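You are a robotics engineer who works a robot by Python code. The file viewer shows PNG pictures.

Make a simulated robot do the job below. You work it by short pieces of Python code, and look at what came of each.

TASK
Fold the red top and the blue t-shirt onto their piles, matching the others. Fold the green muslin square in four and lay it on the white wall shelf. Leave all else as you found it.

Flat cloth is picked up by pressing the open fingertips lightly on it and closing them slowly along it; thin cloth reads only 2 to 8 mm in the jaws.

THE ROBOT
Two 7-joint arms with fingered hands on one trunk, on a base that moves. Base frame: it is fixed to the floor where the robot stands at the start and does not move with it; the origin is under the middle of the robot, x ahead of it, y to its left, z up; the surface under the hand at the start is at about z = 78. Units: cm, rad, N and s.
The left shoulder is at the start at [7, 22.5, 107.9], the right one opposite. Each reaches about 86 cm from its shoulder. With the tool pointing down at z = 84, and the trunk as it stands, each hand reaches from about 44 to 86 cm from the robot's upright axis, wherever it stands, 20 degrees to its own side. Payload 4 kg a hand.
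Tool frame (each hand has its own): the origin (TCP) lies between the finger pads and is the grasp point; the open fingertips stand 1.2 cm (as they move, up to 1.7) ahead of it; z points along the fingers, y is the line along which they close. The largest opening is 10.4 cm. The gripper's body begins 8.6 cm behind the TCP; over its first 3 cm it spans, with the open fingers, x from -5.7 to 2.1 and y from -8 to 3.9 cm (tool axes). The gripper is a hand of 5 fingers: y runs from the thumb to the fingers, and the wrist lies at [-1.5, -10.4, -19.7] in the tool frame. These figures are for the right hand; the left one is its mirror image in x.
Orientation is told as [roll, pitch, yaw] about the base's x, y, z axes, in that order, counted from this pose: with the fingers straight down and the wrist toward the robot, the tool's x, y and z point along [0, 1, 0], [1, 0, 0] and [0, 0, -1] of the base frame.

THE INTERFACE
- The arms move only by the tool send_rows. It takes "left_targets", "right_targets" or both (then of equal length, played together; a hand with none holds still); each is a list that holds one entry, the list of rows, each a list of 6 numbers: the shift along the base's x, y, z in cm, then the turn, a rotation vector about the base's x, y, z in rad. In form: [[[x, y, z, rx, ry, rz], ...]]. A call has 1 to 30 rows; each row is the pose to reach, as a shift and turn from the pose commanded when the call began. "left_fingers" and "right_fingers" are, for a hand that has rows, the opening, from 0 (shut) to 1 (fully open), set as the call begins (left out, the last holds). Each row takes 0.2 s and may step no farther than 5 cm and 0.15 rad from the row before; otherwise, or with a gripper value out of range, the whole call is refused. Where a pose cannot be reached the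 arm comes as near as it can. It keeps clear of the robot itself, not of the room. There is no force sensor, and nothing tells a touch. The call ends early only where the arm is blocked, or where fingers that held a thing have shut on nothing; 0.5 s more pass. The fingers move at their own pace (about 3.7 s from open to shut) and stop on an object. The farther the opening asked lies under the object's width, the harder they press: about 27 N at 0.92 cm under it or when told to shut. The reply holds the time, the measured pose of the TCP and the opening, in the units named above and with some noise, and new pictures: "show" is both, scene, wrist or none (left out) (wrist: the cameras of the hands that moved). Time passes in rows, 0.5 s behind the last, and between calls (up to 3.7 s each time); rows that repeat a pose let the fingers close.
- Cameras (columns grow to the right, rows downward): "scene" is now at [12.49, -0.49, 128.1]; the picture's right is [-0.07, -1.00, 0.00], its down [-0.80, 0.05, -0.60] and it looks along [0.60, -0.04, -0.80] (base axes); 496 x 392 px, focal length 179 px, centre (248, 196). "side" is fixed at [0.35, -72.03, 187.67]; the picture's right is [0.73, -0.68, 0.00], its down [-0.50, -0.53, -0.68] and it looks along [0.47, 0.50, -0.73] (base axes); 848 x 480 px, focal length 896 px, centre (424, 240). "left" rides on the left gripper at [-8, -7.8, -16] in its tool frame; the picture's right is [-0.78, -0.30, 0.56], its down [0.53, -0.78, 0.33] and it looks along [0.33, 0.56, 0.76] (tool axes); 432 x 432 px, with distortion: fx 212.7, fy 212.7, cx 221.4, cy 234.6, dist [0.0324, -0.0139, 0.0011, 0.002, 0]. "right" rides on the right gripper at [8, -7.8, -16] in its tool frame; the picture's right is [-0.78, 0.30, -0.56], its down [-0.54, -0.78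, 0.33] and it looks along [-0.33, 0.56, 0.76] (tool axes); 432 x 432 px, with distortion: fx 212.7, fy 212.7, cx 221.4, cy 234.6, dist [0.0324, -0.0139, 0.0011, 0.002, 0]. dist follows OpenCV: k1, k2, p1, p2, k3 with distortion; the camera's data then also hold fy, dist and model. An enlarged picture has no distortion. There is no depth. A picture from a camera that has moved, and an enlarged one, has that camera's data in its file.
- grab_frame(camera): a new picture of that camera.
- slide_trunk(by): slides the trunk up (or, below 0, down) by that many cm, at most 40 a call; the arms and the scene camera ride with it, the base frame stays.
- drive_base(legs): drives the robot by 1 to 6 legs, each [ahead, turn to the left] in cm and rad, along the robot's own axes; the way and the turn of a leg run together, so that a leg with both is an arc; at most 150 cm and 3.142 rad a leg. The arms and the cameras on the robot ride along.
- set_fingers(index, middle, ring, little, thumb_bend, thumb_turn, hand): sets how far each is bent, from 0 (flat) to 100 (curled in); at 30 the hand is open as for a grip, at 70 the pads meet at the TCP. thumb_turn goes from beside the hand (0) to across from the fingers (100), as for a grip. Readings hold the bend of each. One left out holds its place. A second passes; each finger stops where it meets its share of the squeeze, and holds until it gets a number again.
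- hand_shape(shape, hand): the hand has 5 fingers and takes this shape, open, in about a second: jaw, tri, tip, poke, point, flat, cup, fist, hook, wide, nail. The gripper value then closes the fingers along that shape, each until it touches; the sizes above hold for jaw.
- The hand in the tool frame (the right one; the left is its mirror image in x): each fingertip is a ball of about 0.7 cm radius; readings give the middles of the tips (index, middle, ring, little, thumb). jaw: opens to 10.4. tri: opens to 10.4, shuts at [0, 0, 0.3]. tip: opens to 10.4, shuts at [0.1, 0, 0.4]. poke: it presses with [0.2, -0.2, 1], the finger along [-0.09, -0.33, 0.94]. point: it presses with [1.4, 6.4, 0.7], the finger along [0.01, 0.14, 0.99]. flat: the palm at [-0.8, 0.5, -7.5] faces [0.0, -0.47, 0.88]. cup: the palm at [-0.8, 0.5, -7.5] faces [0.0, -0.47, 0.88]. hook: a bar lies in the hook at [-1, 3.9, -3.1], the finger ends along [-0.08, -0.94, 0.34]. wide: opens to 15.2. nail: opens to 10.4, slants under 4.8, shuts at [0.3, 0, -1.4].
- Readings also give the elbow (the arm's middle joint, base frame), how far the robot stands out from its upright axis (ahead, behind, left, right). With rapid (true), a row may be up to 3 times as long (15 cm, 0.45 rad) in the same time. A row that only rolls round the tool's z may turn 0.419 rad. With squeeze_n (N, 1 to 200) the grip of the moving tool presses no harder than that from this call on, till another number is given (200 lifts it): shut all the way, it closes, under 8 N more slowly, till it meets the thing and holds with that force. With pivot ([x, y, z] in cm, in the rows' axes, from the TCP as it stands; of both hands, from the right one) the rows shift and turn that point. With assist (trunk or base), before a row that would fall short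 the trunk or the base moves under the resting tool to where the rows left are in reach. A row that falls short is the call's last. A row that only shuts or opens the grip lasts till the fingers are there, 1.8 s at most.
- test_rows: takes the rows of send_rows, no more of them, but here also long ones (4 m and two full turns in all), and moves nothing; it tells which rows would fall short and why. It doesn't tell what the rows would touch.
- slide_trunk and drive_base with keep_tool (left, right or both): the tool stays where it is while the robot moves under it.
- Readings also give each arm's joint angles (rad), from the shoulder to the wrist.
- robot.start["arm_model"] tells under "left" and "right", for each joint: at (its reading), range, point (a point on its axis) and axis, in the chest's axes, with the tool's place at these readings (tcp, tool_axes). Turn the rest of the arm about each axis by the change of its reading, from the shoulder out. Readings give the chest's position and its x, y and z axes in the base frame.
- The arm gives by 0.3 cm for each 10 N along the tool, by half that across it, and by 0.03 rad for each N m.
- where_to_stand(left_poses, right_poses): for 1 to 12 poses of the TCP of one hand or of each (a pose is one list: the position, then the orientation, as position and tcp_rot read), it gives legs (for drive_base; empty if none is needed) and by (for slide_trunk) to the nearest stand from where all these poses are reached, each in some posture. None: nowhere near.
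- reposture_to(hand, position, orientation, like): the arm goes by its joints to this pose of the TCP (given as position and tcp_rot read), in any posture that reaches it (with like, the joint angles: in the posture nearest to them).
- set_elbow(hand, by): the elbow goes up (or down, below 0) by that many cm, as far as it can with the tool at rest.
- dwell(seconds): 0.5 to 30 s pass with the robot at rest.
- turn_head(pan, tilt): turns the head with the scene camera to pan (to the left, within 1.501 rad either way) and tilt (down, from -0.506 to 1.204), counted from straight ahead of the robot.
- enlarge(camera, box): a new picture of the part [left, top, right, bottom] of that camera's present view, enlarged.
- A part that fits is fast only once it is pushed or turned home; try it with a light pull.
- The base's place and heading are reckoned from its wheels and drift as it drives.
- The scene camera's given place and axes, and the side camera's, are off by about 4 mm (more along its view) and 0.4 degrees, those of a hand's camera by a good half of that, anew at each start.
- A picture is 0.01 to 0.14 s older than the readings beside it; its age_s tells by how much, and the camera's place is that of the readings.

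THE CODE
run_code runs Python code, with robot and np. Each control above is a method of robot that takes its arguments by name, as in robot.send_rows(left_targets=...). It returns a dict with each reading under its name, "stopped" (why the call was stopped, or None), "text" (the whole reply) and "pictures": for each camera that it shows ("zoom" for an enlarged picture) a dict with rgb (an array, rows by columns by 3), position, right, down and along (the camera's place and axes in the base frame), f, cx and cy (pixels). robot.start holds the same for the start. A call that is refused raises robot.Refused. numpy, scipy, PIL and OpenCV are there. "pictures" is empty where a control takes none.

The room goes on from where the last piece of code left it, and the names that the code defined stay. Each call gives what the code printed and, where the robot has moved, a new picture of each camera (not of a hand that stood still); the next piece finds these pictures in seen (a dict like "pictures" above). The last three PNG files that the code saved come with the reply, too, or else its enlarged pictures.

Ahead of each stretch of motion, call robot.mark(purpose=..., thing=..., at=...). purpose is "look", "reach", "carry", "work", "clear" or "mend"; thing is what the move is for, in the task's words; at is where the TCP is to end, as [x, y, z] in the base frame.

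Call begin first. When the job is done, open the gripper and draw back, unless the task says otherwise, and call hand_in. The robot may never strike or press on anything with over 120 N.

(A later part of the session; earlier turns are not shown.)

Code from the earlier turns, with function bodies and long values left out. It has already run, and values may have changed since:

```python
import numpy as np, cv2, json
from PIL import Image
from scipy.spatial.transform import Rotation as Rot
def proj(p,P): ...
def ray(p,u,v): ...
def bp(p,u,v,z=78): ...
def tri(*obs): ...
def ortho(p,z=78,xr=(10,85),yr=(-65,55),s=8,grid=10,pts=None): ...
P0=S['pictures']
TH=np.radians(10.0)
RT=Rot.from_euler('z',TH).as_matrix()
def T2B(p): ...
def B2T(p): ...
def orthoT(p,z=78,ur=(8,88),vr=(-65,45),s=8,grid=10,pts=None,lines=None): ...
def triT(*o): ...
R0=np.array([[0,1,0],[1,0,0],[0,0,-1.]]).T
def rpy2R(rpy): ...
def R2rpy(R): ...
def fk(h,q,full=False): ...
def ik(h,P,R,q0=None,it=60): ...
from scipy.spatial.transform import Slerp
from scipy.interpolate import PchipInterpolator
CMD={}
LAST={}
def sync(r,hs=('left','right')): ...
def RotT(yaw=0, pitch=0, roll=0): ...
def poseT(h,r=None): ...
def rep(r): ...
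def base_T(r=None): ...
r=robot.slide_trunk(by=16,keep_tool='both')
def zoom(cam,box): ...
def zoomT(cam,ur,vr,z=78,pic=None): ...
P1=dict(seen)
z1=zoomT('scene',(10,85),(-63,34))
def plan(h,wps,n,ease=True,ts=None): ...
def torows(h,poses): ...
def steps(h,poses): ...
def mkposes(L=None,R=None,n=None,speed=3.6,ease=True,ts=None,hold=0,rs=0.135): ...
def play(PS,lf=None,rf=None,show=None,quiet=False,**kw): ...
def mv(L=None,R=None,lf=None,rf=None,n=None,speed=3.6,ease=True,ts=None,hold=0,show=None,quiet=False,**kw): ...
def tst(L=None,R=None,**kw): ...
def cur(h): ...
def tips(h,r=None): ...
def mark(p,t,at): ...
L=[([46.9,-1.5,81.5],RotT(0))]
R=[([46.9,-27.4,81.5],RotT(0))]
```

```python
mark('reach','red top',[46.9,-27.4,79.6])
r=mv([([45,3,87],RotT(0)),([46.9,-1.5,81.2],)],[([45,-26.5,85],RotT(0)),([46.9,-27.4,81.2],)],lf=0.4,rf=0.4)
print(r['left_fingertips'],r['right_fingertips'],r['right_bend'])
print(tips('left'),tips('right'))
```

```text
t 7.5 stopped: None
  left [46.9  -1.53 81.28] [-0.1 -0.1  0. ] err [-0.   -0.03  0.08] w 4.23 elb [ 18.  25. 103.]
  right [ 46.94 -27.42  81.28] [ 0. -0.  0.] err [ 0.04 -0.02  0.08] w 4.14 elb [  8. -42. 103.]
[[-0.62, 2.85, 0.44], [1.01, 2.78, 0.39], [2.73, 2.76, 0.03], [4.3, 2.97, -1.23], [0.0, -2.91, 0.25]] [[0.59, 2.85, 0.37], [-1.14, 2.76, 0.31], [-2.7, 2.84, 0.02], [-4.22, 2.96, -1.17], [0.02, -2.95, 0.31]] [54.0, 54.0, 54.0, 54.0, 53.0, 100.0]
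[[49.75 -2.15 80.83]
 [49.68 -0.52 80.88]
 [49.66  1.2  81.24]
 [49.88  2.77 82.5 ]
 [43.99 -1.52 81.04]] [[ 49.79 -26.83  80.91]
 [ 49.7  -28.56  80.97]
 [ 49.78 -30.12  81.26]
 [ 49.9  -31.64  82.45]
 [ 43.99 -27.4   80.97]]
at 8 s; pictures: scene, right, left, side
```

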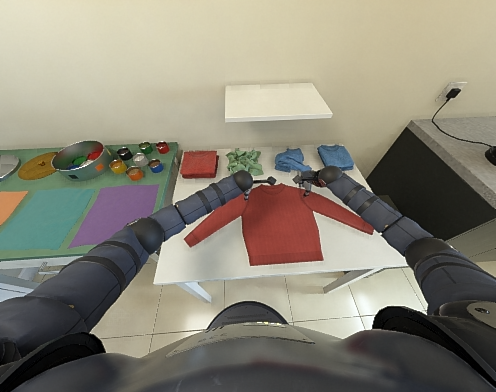

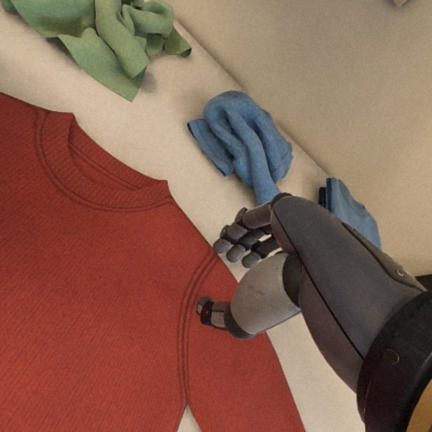

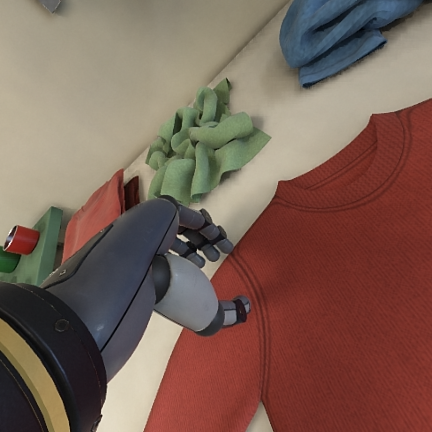

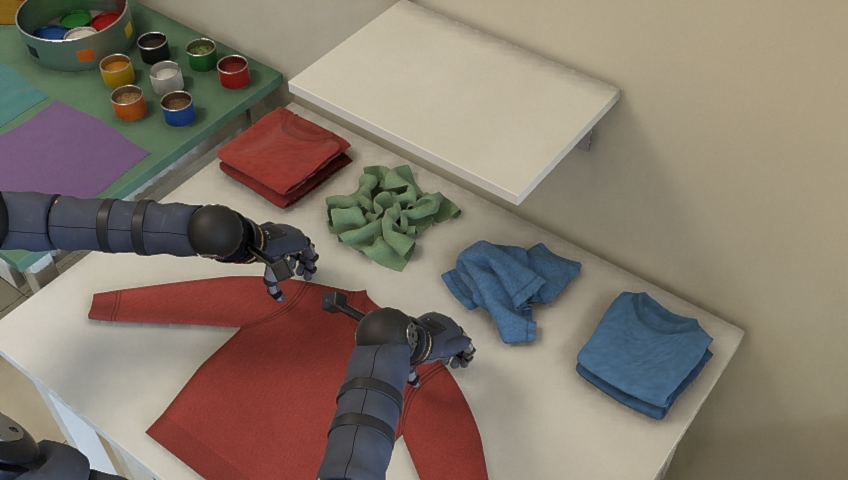

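```python
r=mv([([46.8,-1.5,79.0],)],[([46.8,-27.4,79.0],)],n=3)
print(r['left_fingertips'],r['right_fingertips'],r['right_bend'])
print(tips('left'),tips('right'))
```

```text
t 8.6 stopped: None
  left [46.77 -1.5  79.31] [ 0.   0.1 -0.1] err [-0.03  0.    0.31] w 4.26 elb [ 18.  25. 103.]
  right [ 46.81 -27.43  79.34] [0.  0.3 0. ] err [ 0.01 -0.03  0.34] w 4.16 elb [  8. -41. 102.]
[[-0.62, 2.85, 0.44], [1.01, 2.78, 0.39], [2.73, 2.76, 0.03], [4.3, 2.97, -1.23], [0.0, -2.91, 0.25]] [[0.59, 2.85, 0.37], [-1.14, 2.76, 0.31], [-2.7, 2.84, 0.02], [-4.22, 2.96, -1.17], [0.02, -2.95, 0.31]] [54.0, 54.0, 54.0, 54.0, 53.0, 100.0]
[[49.62 -2.12 78.88]
 [49.55 -0.49 78.92]
 [49.53  1.23 79.28]
 [49.73  2.8  80.54]
 [43.86 -1.51 79.05]] [[ 49.66 -26.84  78.98]
 [ 49.57 -28.57  79.04]
 [ 49.65 -30.13  79.33]
 [ 49.76 -31.65  80.52]
 [ 43.86 -27.42  79.02]]
at 9 s; pictures: scene, right, left, side
```

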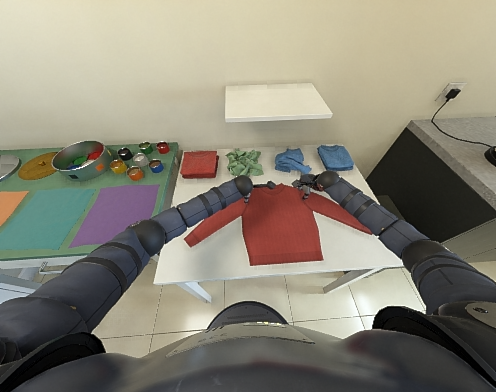

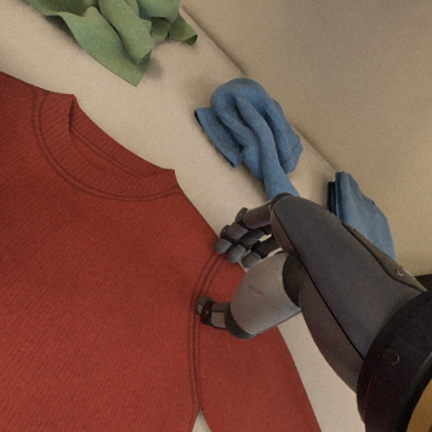

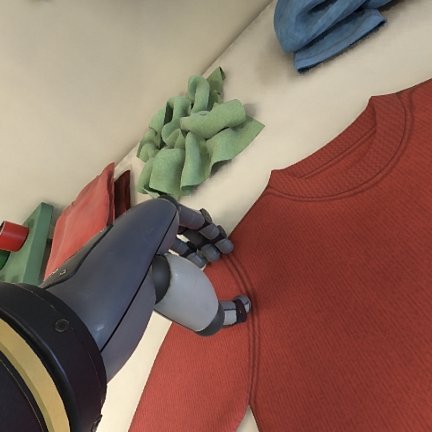

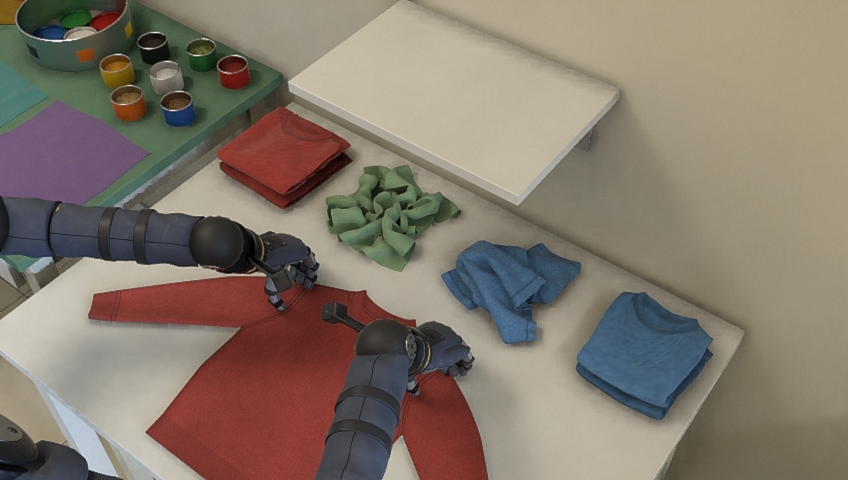

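```python
def still(hs,lf=None,rf=None,n=1,**kw):
    return play({h:[CMD[h]]*n for h in hs},lf,rf,**kw)
r=still(['left','right'],0,0,n=2)
print(r['left_fingertips'],r['right_fingertips'],r['right_bend'])
def handzoom(h,rad=70):
    p=robot.grab_frame(camera=h)['pictures'][h]
    c=proj(p,np.array(LAST['r'][h+'_position']))
    return zoom(h,[c[0]-rad,c[1]-rad,c[0]+rad,c[1]+rad])
a=handzoom('left');b=handzoom('right')
```

```text
t 11.2 stopped: None
  left [46.73 -1.57 79.38] [-0.1 -0.  -0.1] err [-0.07 -0.07  0.38] w 0.0 elb [ 18.  25. 103.]
  right [ 46.8  -27.36  79.38] [ 0.   0.2 -0. ] err [-0.    0.04  0.38] w 0.0 elb [  8. -41. 102.]
[[-0.69, 0.24, 0.32], [0.88, 0.28, 0.53], [2.75, -0.02, 0.11], [4.34, 0.18, -1.23], [0.02, -1.07, 0.41]] [[0.57, 0.39, 0.45], [-1.15, 0.41, 0.43], [-2.59, 0.02, 0.09], [-4.09, 0.1, -1.18], [-0.07, -0.92, 0.24]] [69.0, 71.0, 71.0, 72.0, 70.0, 100.0]
at 11 s; pictures: scene, right, left, side, 033_zoom.png, 035_zoom.png
```

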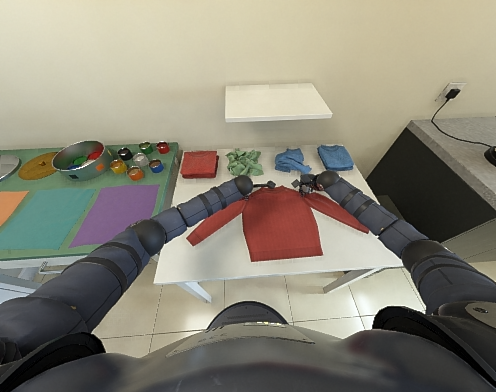

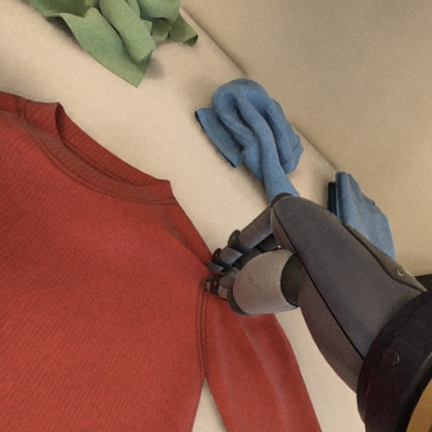

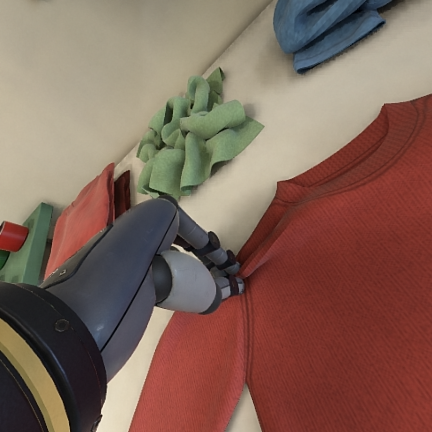

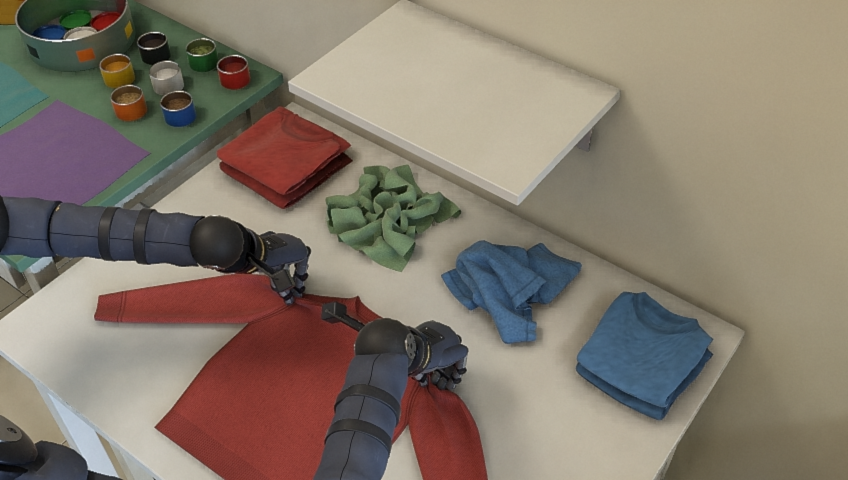

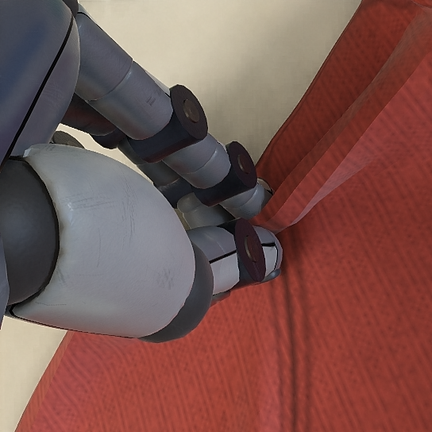

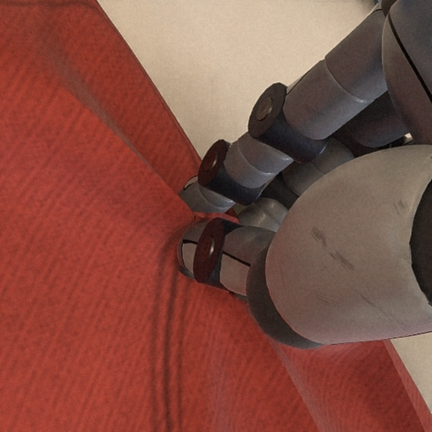

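```python
mark('work','red top',[22,-18,80.5])
r=mv([([47.2,-1.5,88],)],[([47.2,-27.4,88],)],n=5)
a=handzoom('left');b=handzoom('right')
```

```text
t 13.0 stopped: None
  left [47.17 -1.52 88.13] [ 0.  -0.  -0.1] err [-0.03 -0.02  0.13] w 0.0 elb [ 20.  26. 105.]
  right [ 47.18 -27.42  88.11] [-0. -0.  0.] err [-0.02 -0.02  0.11] w 0.0 elb [  9. -43. 105.]
at 13 s; pictures: scene, right, left, side, 039_zoom.png, 041_zoom.png
```

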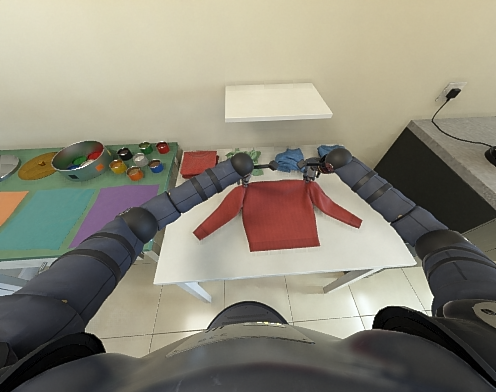

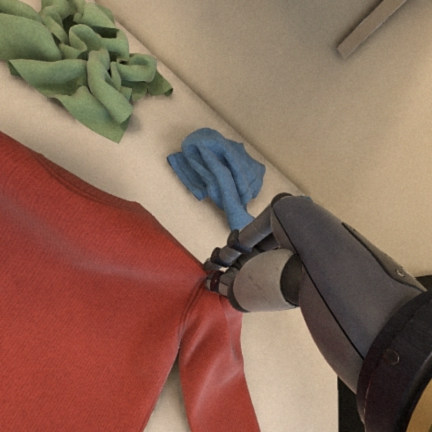

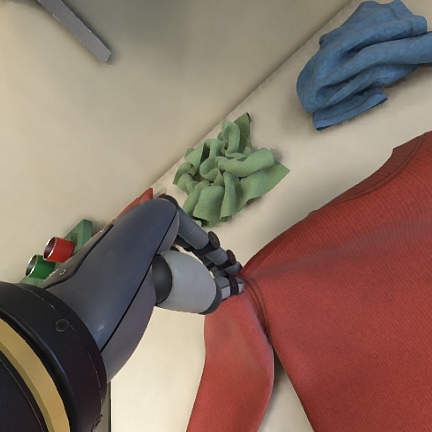

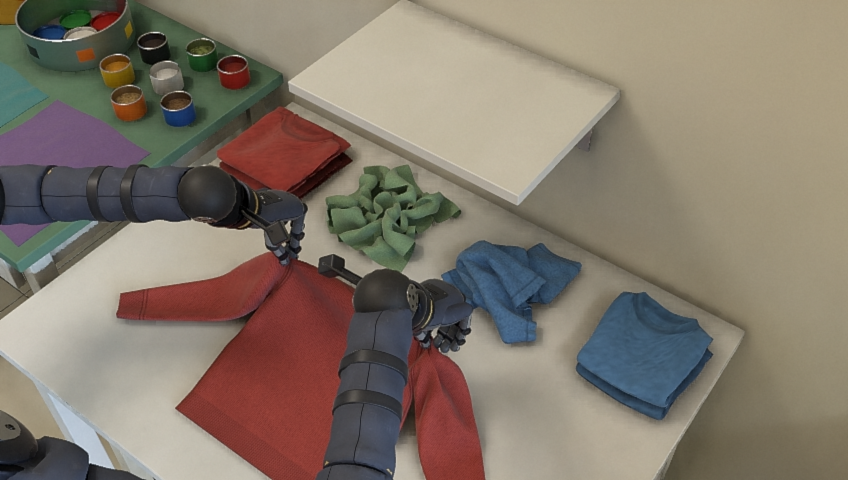

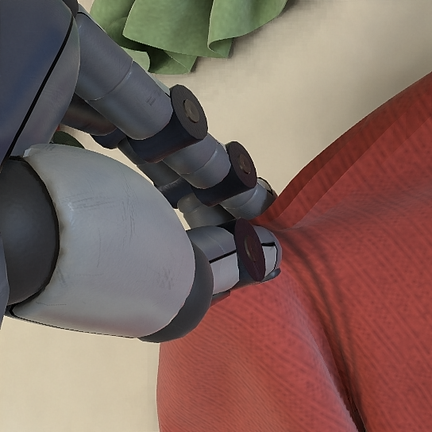

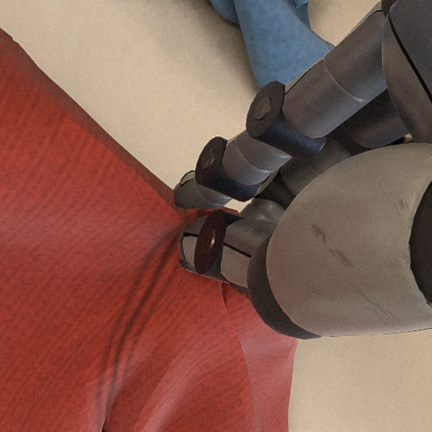

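```python
c=-4.0
L=[([49,3,100],RotT(0,15)),([53,c+13.1,114.5],RotT(0,30))];R=[([49,-23,100],RotT(0,15)),([53,c-13.1,114.5],RotT(0,30))]
tst(L+[([40,c+13.1,97],RotT(0,25)),([25,c+13.1,81],RotT(0,15))],R+[([40,c-13.1,97],RotT(0,25)),([25,c-13.1,81],RotT(0,15))])
r=mv(L,R,speed=2.6)
```

```text
29 rows: every row is in reach
t 18.0 stopped: None
  left [ 53.     9.12 114.6 ] [ 0.  30.1  0.1] err [-0.    0.02  0.1 ] w 0.0 elb [ 22.  36. 114.]
  right [ 52.99 -17.11 114.61] [-0.1 30.1 -0.1] err [-0.01 -0.01  0.11] w 0.0 elb [ 17. -38. 110.]
at 18 s; pictures: scene, right, left, side
```

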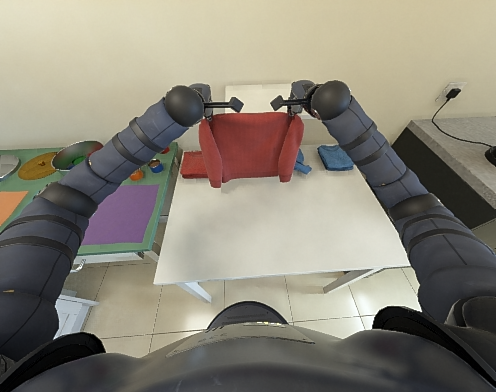

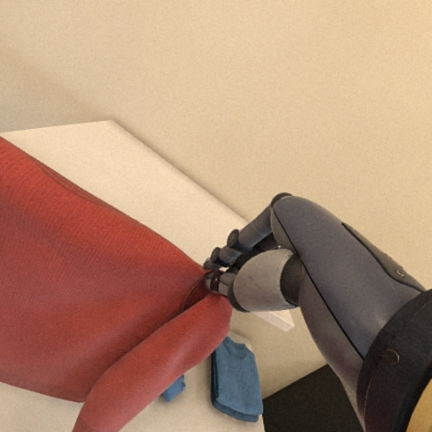

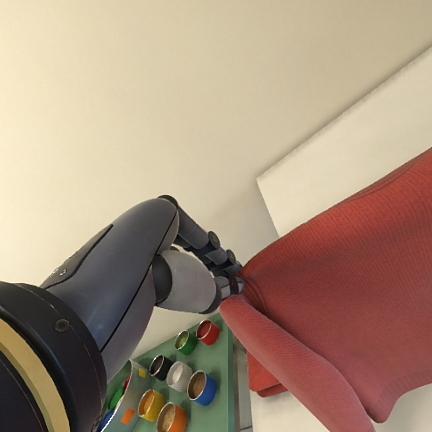

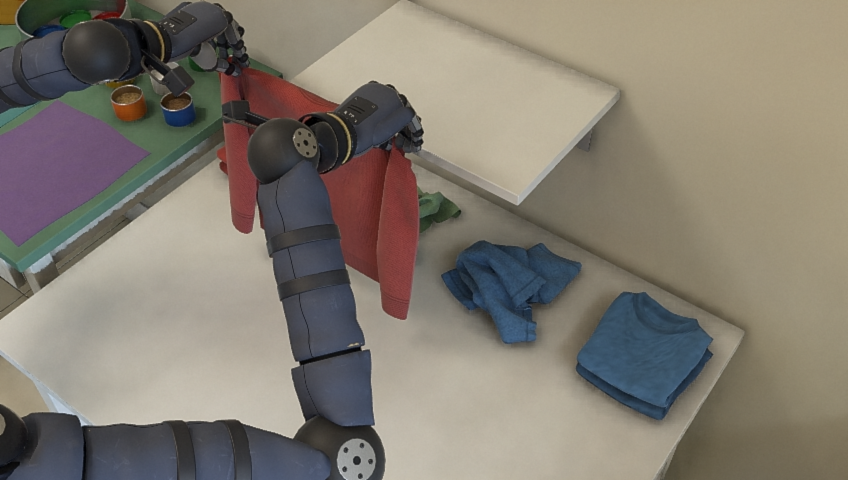

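```python
a=zoom('scene',[180,85,325,200]);b=zoom('side',[170,30,500,330])
```

```text
at 20 s; pictures: 046_zoom.png, 047_zoom.png
```

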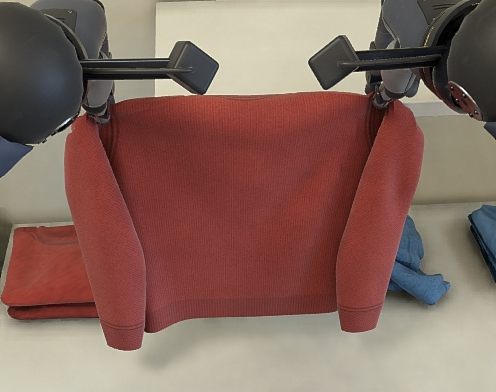

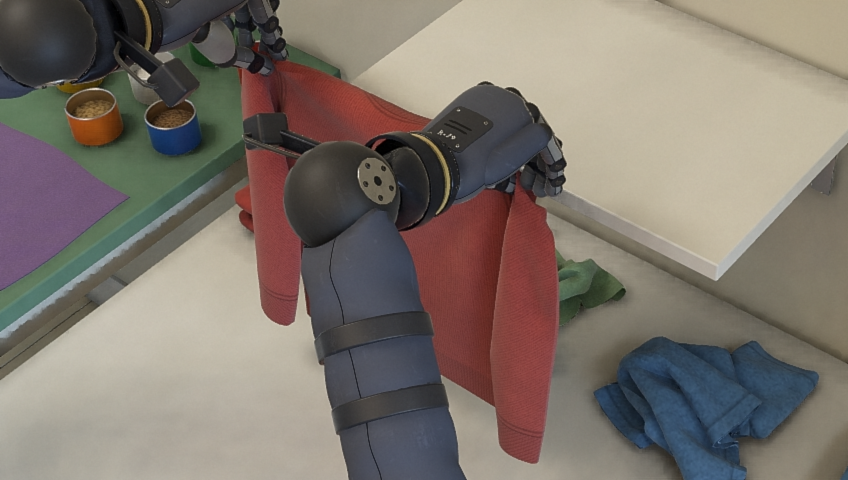

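```python
L=[([51,c+12.6,114.5],RotT(-85,15))];R=[([51,c-12.6,114.5],RotT(85,15))]
tst(L+[([40,c+12.6,97],),([25,c+12.6,81],)],R+[([40,c-12.6,97],),([25,c-12.6,81],)])
r=mv(L,R)
a=zoom('scene',[180,85,325,200]);b=zoom('side',[170,30,500,330])
```

```text
33 rows: every row is in reach
t 22.7 stopped: None
  left [ 51.02   8.53 114.61] [-85.   15.5   0.1] err [ 0.02 -0.07  0.11] w 0.0 elb [ 24.  34. 120.]
  right [ 51.   -16.55 114.63] [84.8 15.3  0.1] err [-0.    0.05  0.13] w 0.0 elb [ 23. -35. 119.]
at 23 s; pictures: scene, right, left, side, 050_zoom.png, 051_zoom.png
```

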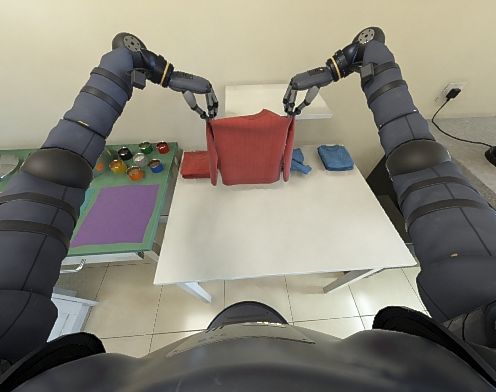

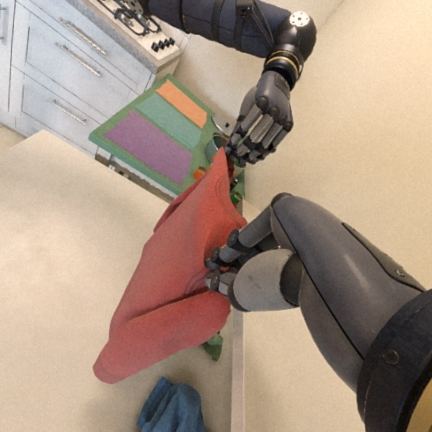

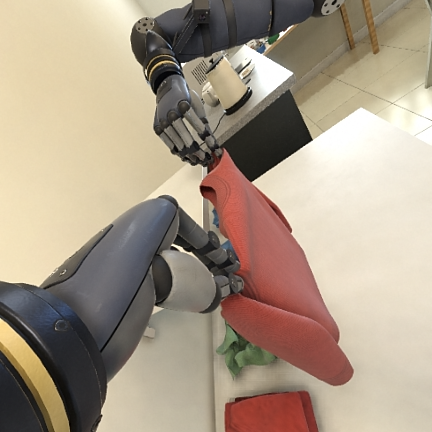

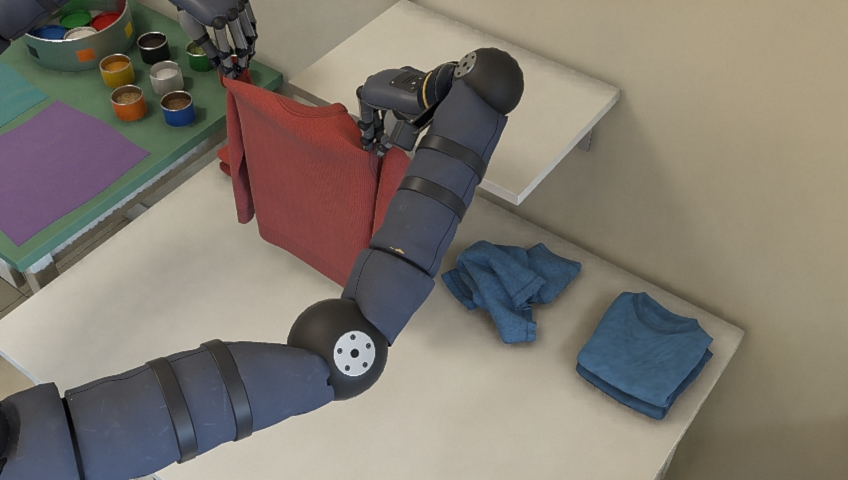

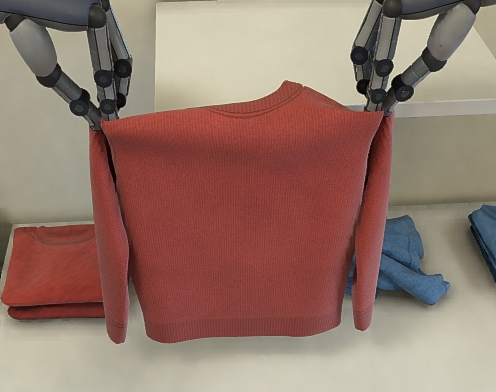

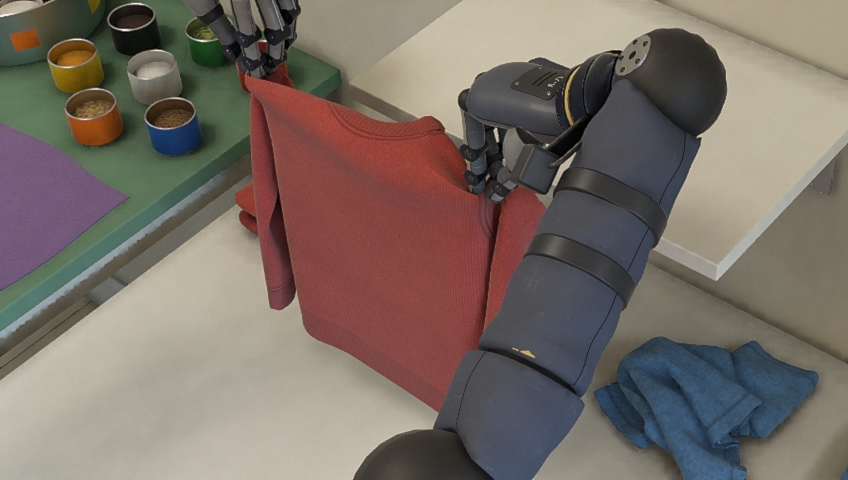

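```python
def sym(wps,c):
    # wps: (u,halfwidth,z,yaw_in,pitch)
    L=[([u,c+w,z],RotT(-y,p)) for u,w,z,y,p in wps];R=[([u,c-w,z],RotT(y,p)) for u,w,z,y,p in wps]
    return L,R
L,R=sym([(54.5,12.7,114,85,15),(53.3,12.7,110.5,85,15),(49,12.8,105,80,15),(42,12.8,96,70,12)],c)
r=mv(L,R,speed=2.2)
a=zoom('scene',[170,110,335,240])
```

```text
t 27.8 stopped: None
  left [41.98  8.75 96.15] [-70.3  12.1   0.2] err [-0.02 -0.05  0.15] w 0.0 elb [ 15.  43. 109.]
  right [ 41.96 -16.8   96.06] [69.9 12.2 -0.2] err [-0.04  0.    0.06] w 0.0 elb [ 11. -43. 107.]
at 28 s; pictures: scene, right, left, side, 054_zoom.png
```

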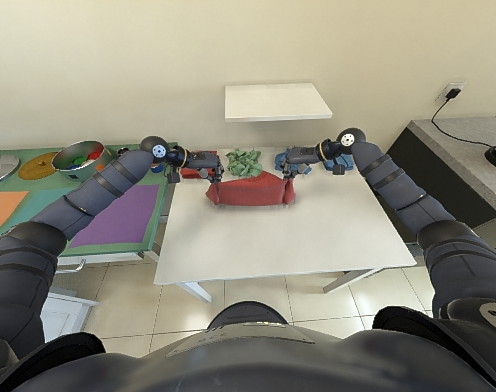

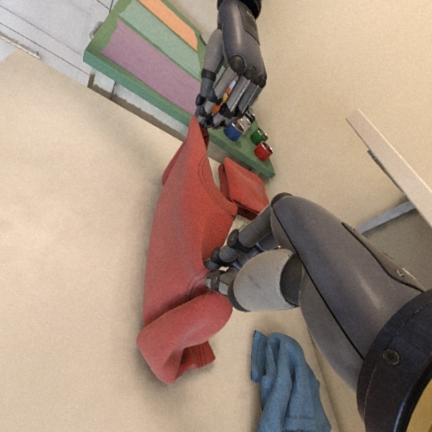

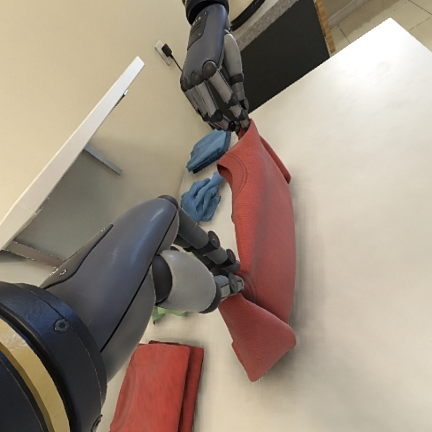

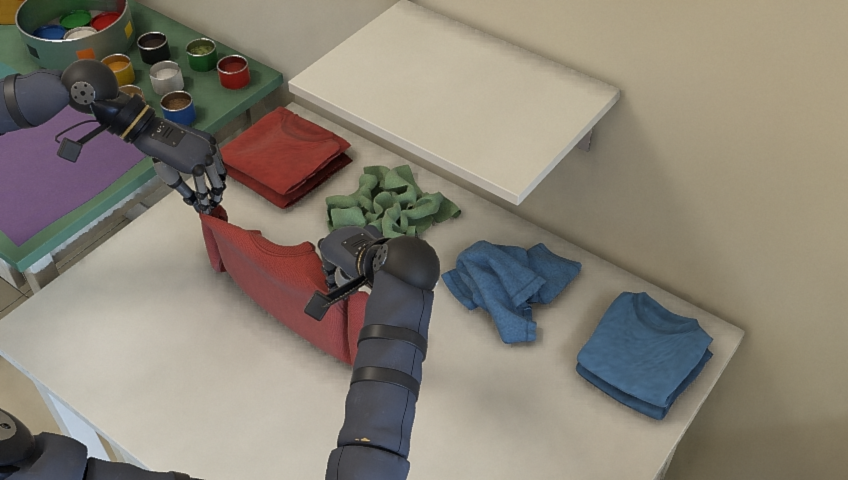

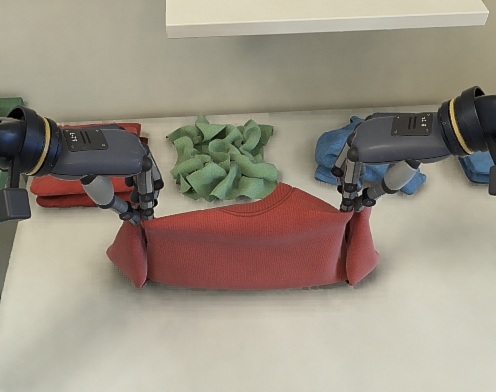

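```python
print(B2T(bp(seen['right'],210,352,79)),B2T(bp(seen['left'],236,345,79)))
L,R=sym([(33,13,90,55,8),(26,13,84.5,40,4),(22.5,13,81.5,30,0)],c)
tst(L,R)
r=mv(L,R,speed=2.5)
a=zoom('scene',[170,150,335,290])
```

```text
[ 52.76686126 -21.10301912  79.        ] [52.312222   11.84535462 79.        ]
9 rows: every row is in reach
t 31.5 stopped: None
  left [22.5   8.94 81.66] [-29.9  -0.    0.3] err [-0.   -0.06  0.16] w 0.0 elb [  2.  44. 100.]
  right [ 22.49 -17.    81.63] [29.9 -0.   0.2] err [-0.01  0.    0.13] w 0.0 elb [ -6. -47. 103.]
at 32 s; pictures: scene, right, left, side, 058_zoom.png
```

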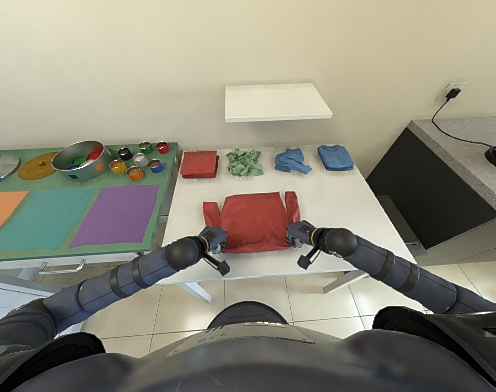

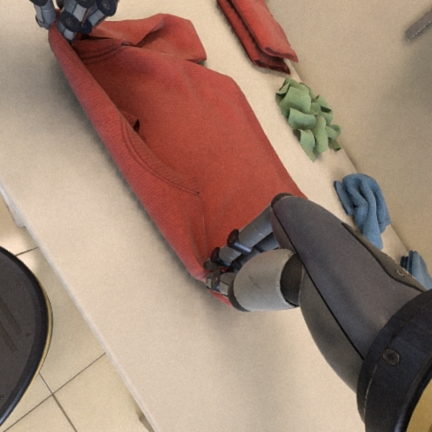

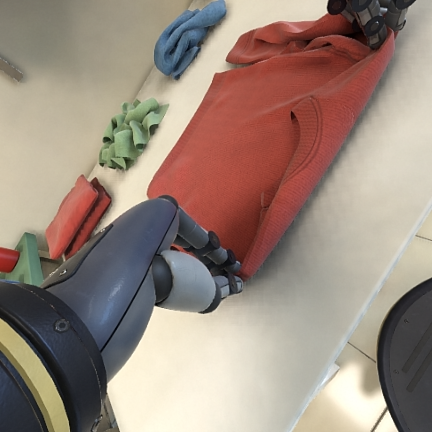

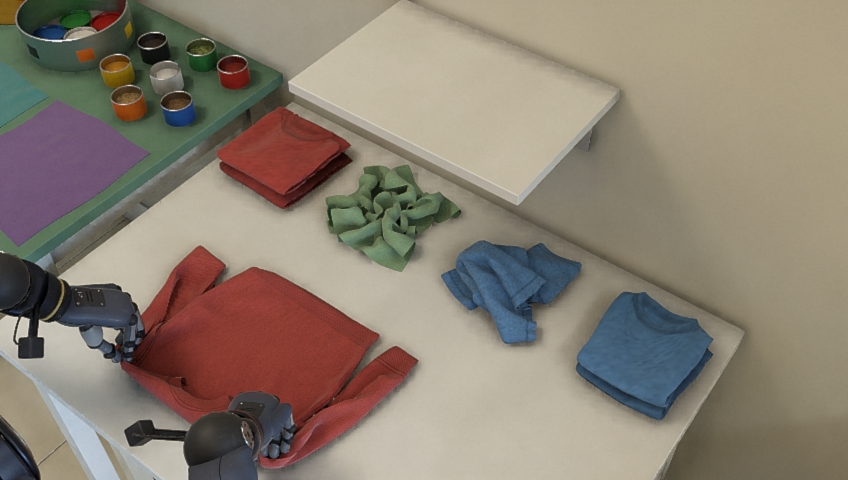

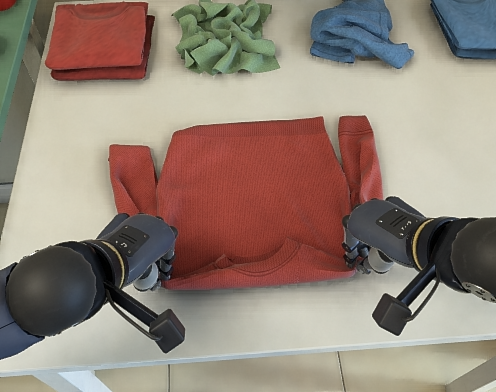

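```python
L,R=sym([(22,13,80.2,25,0)],c)
r=mv(L,R,n=2,quiet=True)
mark('clear','red top',[24,c-20,90])
r=still(['left','right'],0.3,0.3,n=1,quiet=True)
L,R=sym([(22,13.5,85,25,0),(25,20,91,25,0)],c)
r=mv(L,R,lf=0.4,rf=0.4)
def look(ur=(10,62),vr=(-40,32),s=12,z=78.5,name='o1.png',pts=None,grid=5):
    zz=zoomT('scene',ur,vr)
    orthoT(zz,z=z,ur=ur,vr=vr,s=s,grid=grid,pts=pts).save(name);return zz
zz=look()
```

```text
t 35.5 stopped: None
  left [25.02 15.98 91.16] [-25.2  -0.    0.1] err [ 0.02 -0.02  0.16] w 4.16 elb [  3.  49. 105.]
  right [ 25.04 -24.06  91.17] [25.  -0.1  0.3] err [ 0.04 -0.06  0.17] w 4.23 elb [ -6. -52. 112.]
at 35 s; pictures: scene, right, left, side, o1.png
```

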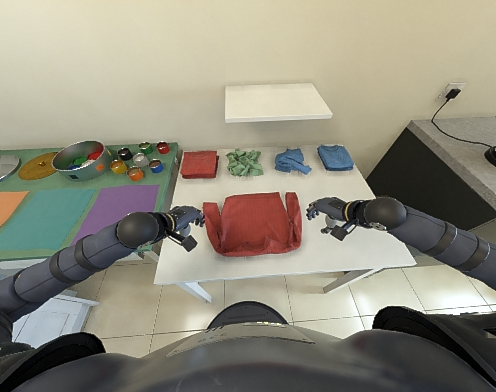

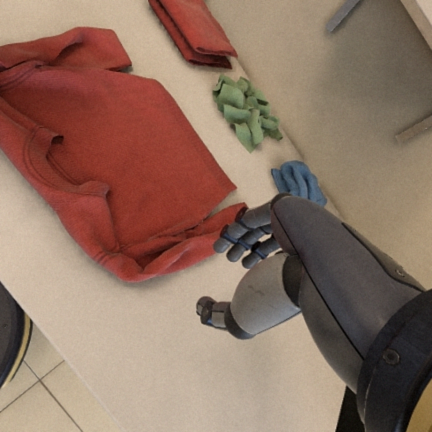

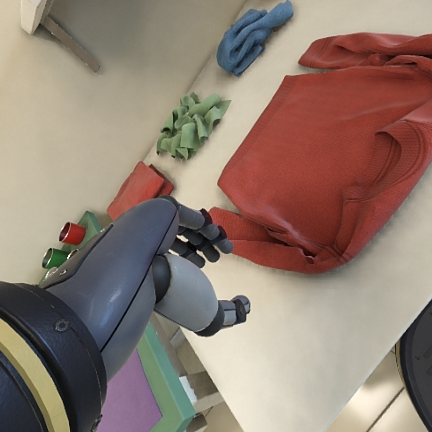

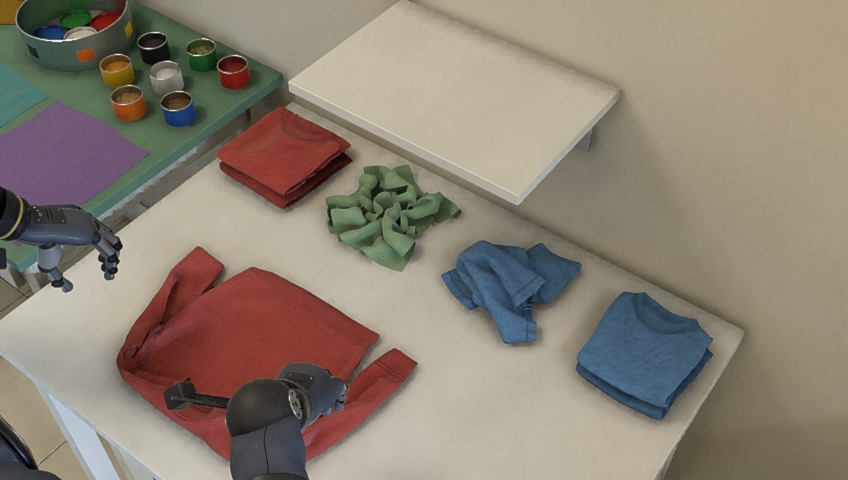

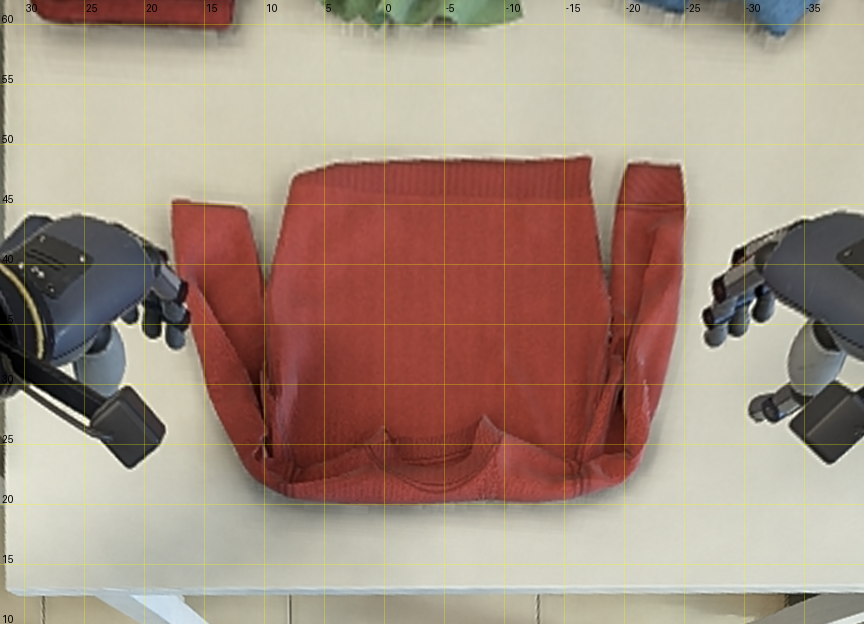

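```python
a=zoom('left',[190,10,432,290]);b=zoom('right',[0,20,270,300]);d=zoom('side',[100,230,440,480])
```

```text
at 35 s; pictures: 066_zoom.png, 067_zoom.png, 068_zoom.png
```

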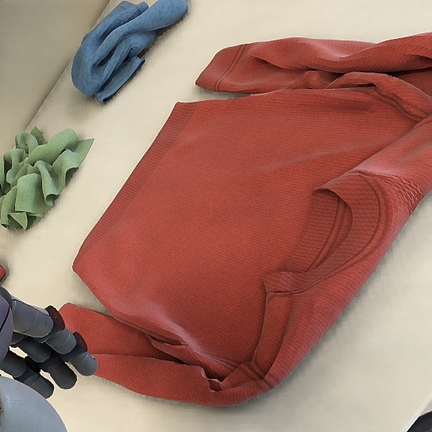

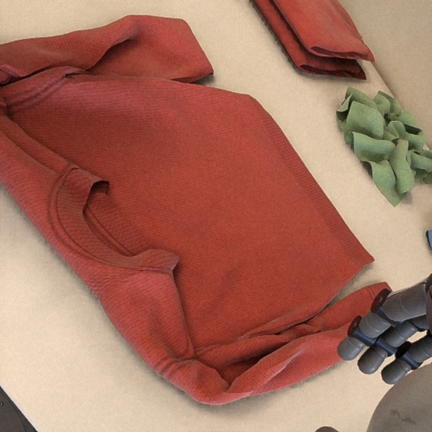

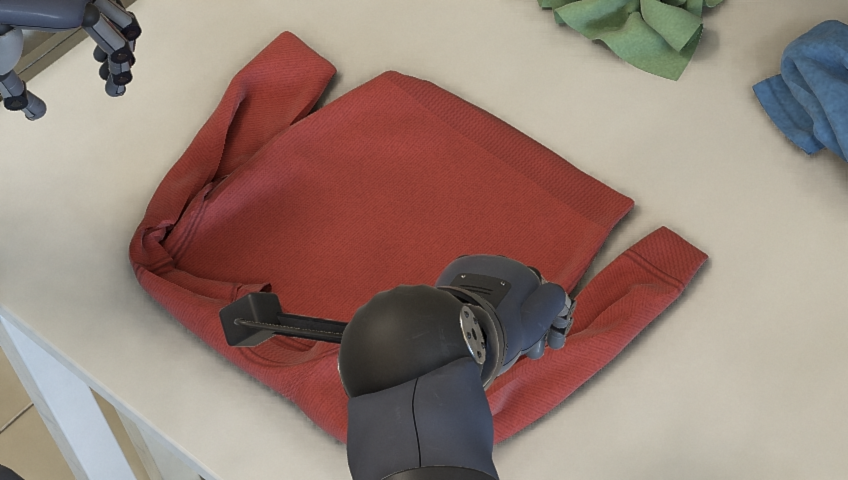

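```python
c=-4.4
La=[([24,2,89],RotT(-10,-20)),([23.8,c-1.1,82.3],RotT(0,-25))]
Ra=[([40,-10,86],RotT(60,0)),([43.8,c,81.5],RotT(72,0)),([43.8,c,79.1],)]
tst(La+[([13.8,c-1.1,82.4],)],Ra+[([48.6,c,79.1],)])
```

```text
15 rows: every row is in reach
at 35 s; pictures: scene, side
```

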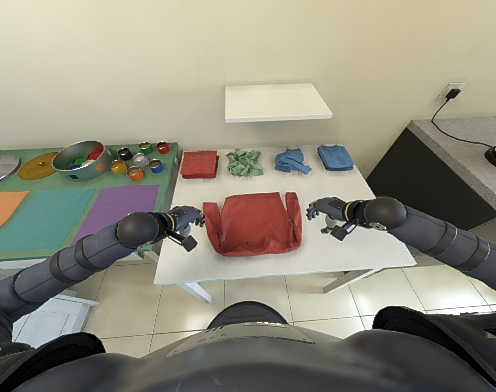

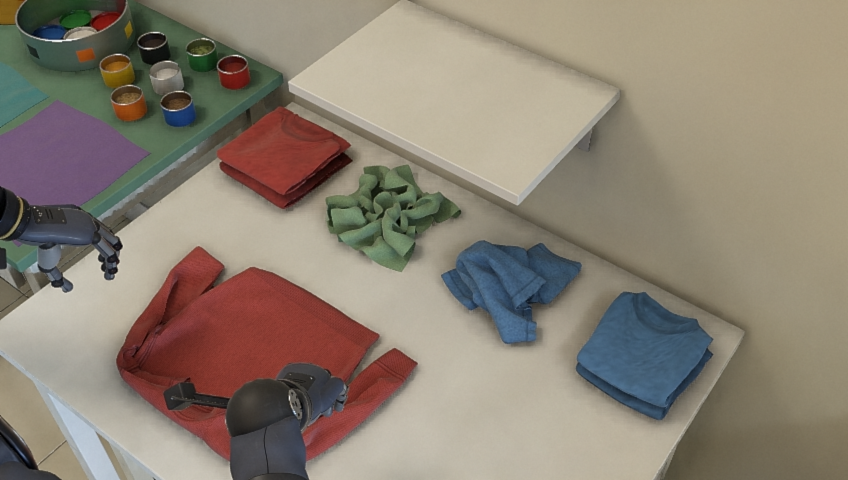

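```python
def spheres(h,P,R,op=0.4):
    g=0.7+5.2*op
    s=[(0.6,g,0.35,.8),(-1.1,g,0.35,.8),(-2.8,g,0,.8),(-4.3,g,-1.3,.8),(0,-g,0.3,.8),
       (0.2,g*.6+2.2,-3.5,1.6),(-3.8,g*.6+2.2,-3.8,1.7),(-1.8,g*.6+2.2,-3.5,1.6),(0,3.0,-7.5,2.0),(-3.6,3.0,-7.5,2.0),
       (0,-g*.6-2,-3.5,1.6),(0,-5,-7.5,2.4),(-1.7,-0.7,-10.5,4.4),(-1.6,-5,-13,4.2),(-1.5,-10.4,-19.7,5.6),(8,-7.8,-16,2.6),(4,-8.5,-17,1.5)]
    s=np.array(s,float)
    if h=='left': s[:,0]*=-1
    return B2T(P+s[:,:3]@R.T),s[:,3]
def boxd(p,lo,hi):
    d=np.maximum(np.maximum(np.array(lo)-p,p-np.array(hi)),0);return np.linalg.norm(d,axis=1)
def chk(PS,op=0.4):
    N=len(next(iter(PS.values())));mh=ms=mt=mw=99
    for i in range(N):
        sp={h:spheres(h,*(PS[h][i] if h in PS else CMD[h]),op) for h in ('left','right')}
        (a,ra),(b,rb)=sp['left'],sp['right']
        mh=min(mh,(np.linalg.norm(a[:,None]-b[None],axis=2)-ra[:,None]-rb[None]).min())
        for h in PS:
            a,ra=sp[h]
            ms=min(ms,(boxd(a,[57.5,-33.6,108.8],[84,5.2,111.2])-ra).min());mt=min(mt,(a[4:,2]-ra[4:]-78)[1:].min());mw=min(mw,(83.5-a[:,0]-ra).min())
    print('clear: hands %.1f shelf %.1f table(body) %.1f wall %.1f'%(mh,ms,mt,mw))
mark('reach','red top',[43.8,c,79.2])
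PS=mkposes([([24,4,90],RotT(-10,-15)),([24,c-0.8,85],RotT(0,-25)),([23.8,c-1.1,82.3],)],Ra,speed=3.2)
chk(PS,1)
r=play(PS,1,1)
print(tips('left'),tips('right'))
```

```text
clear: hands 1.8 shelf 11.7 table(body) 3.0 wall 32.6
t 38.7 stopped: None
  left [23.76 -5.53 82.4 ] [ -0.1 -24.8  -0. ] err [-0.04 -0.03  0.1 ] w 10.1 elb [ 15.  26. 100.]
  right [43.79 -4.37 79.3 ] [72.   0.1 -0.2] err [-0.01  0.03  0.2 ] w 9.89 elb [ 15. -30. 101.]
[[28.78 -6.12 79.73]
 [28.88 -4.45 79.55]
 [29.14 -2.69 79.75]
 [29.36 -1.28 81.69]
 [18.25 -5.53 84.8 ]] [[ 45.01   1.31  79.02]
 [ 46.54   0.89  78.96]
 [ 48.21   0.32  79.34]
 [ 49.49  -0.48  81.11]
 [ 42.01 -10.03  79.05]]
at 39 s; pictures: scene, right, left, side
```

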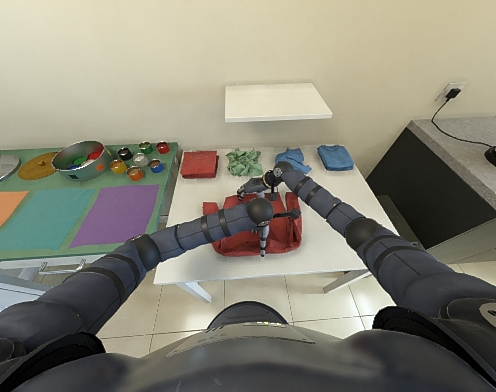

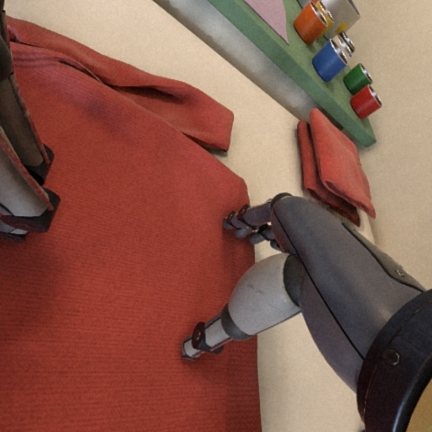

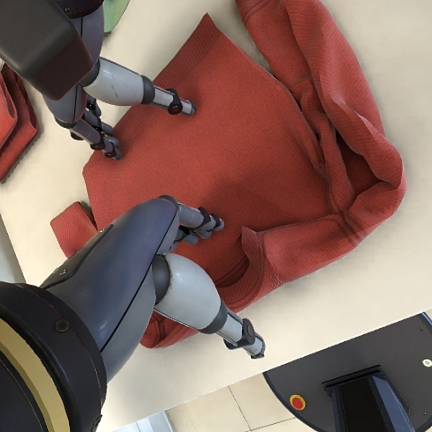

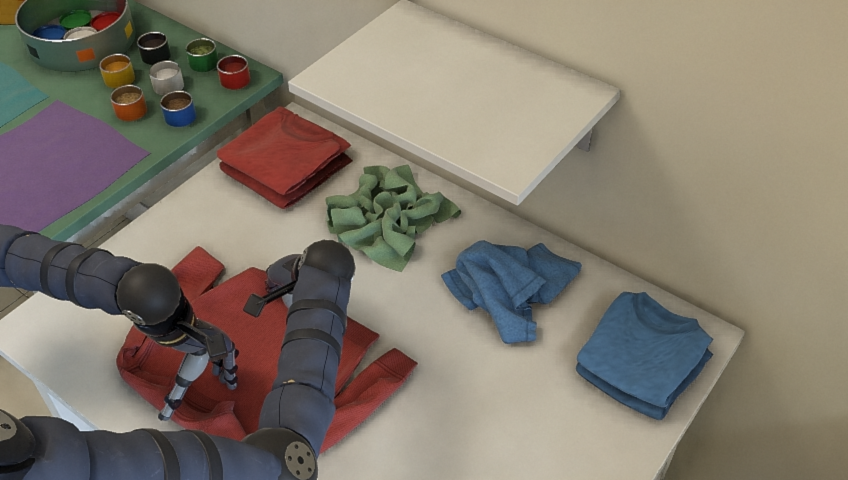

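```python
mark('work','red top',[48.6,c,79.2])
r=mv([([19,c-1.1,82.2],),([13,c-1.1,82.4],)],[([46.2,c,79.05],),([48.6,c,79.05],)],speed=1.6)
```

```text
t 40.9 stopped: None
  left [12.93 -5.53 82.53] [ -0.1 -24.7  -0.1] err [-0.07 -0.03  0.13] w 10.1 elb [12. 26. 97.]
  right [48.52 -4.39 79.29] [72.1  0.2 -0.2] err [-0.08  0.01  0.24] w 9.91 elb [ 18. -27. 104.]
at 41 s; pictures: scene, right, left, side
```

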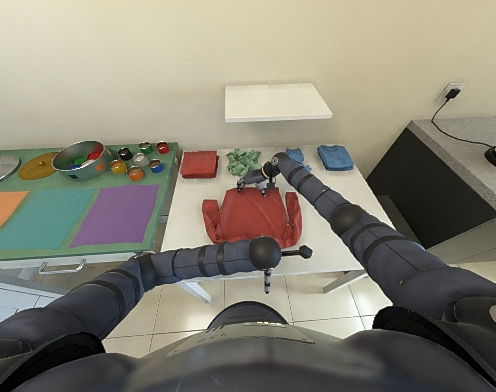

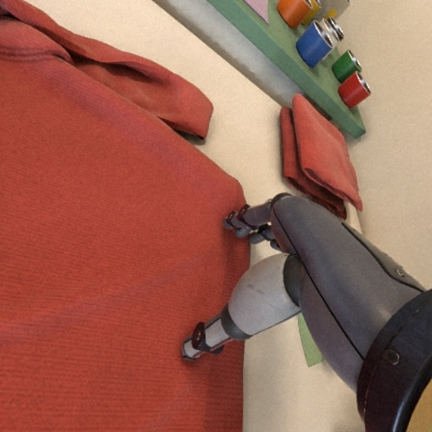

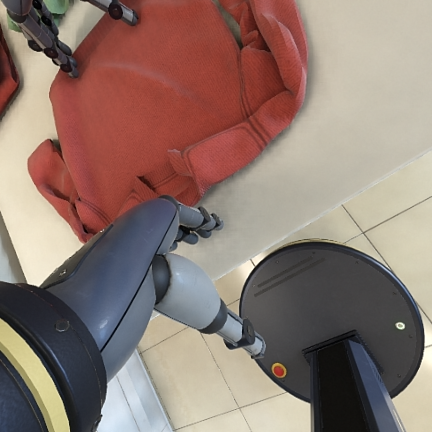

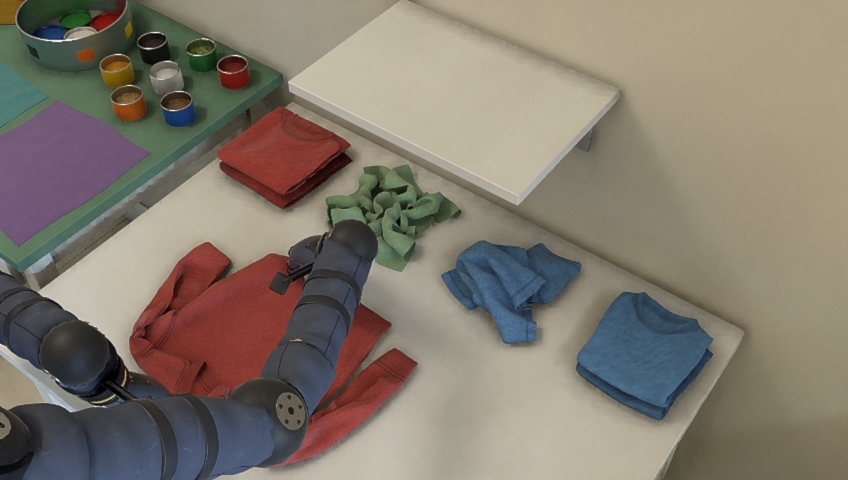

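```python
a=zoom('left',[20,0,320,270]);d=zoom('side',[100,230,440,480])
orthoT(seen['left'],z=79,ur=(10,62),vr=(-35,25),s=12,grid=5).save('o1.png')
Image.fromarray(a['rgb']).resize((864,int(864*a['rgb'].shape[0]/a['rgb'].shape[1]))).save('o2.png');Image.fromarray(d['rgb']).save('o3.png')
```

```text
at 42 s; pictures: o1.png, o2.png, o3.png
```

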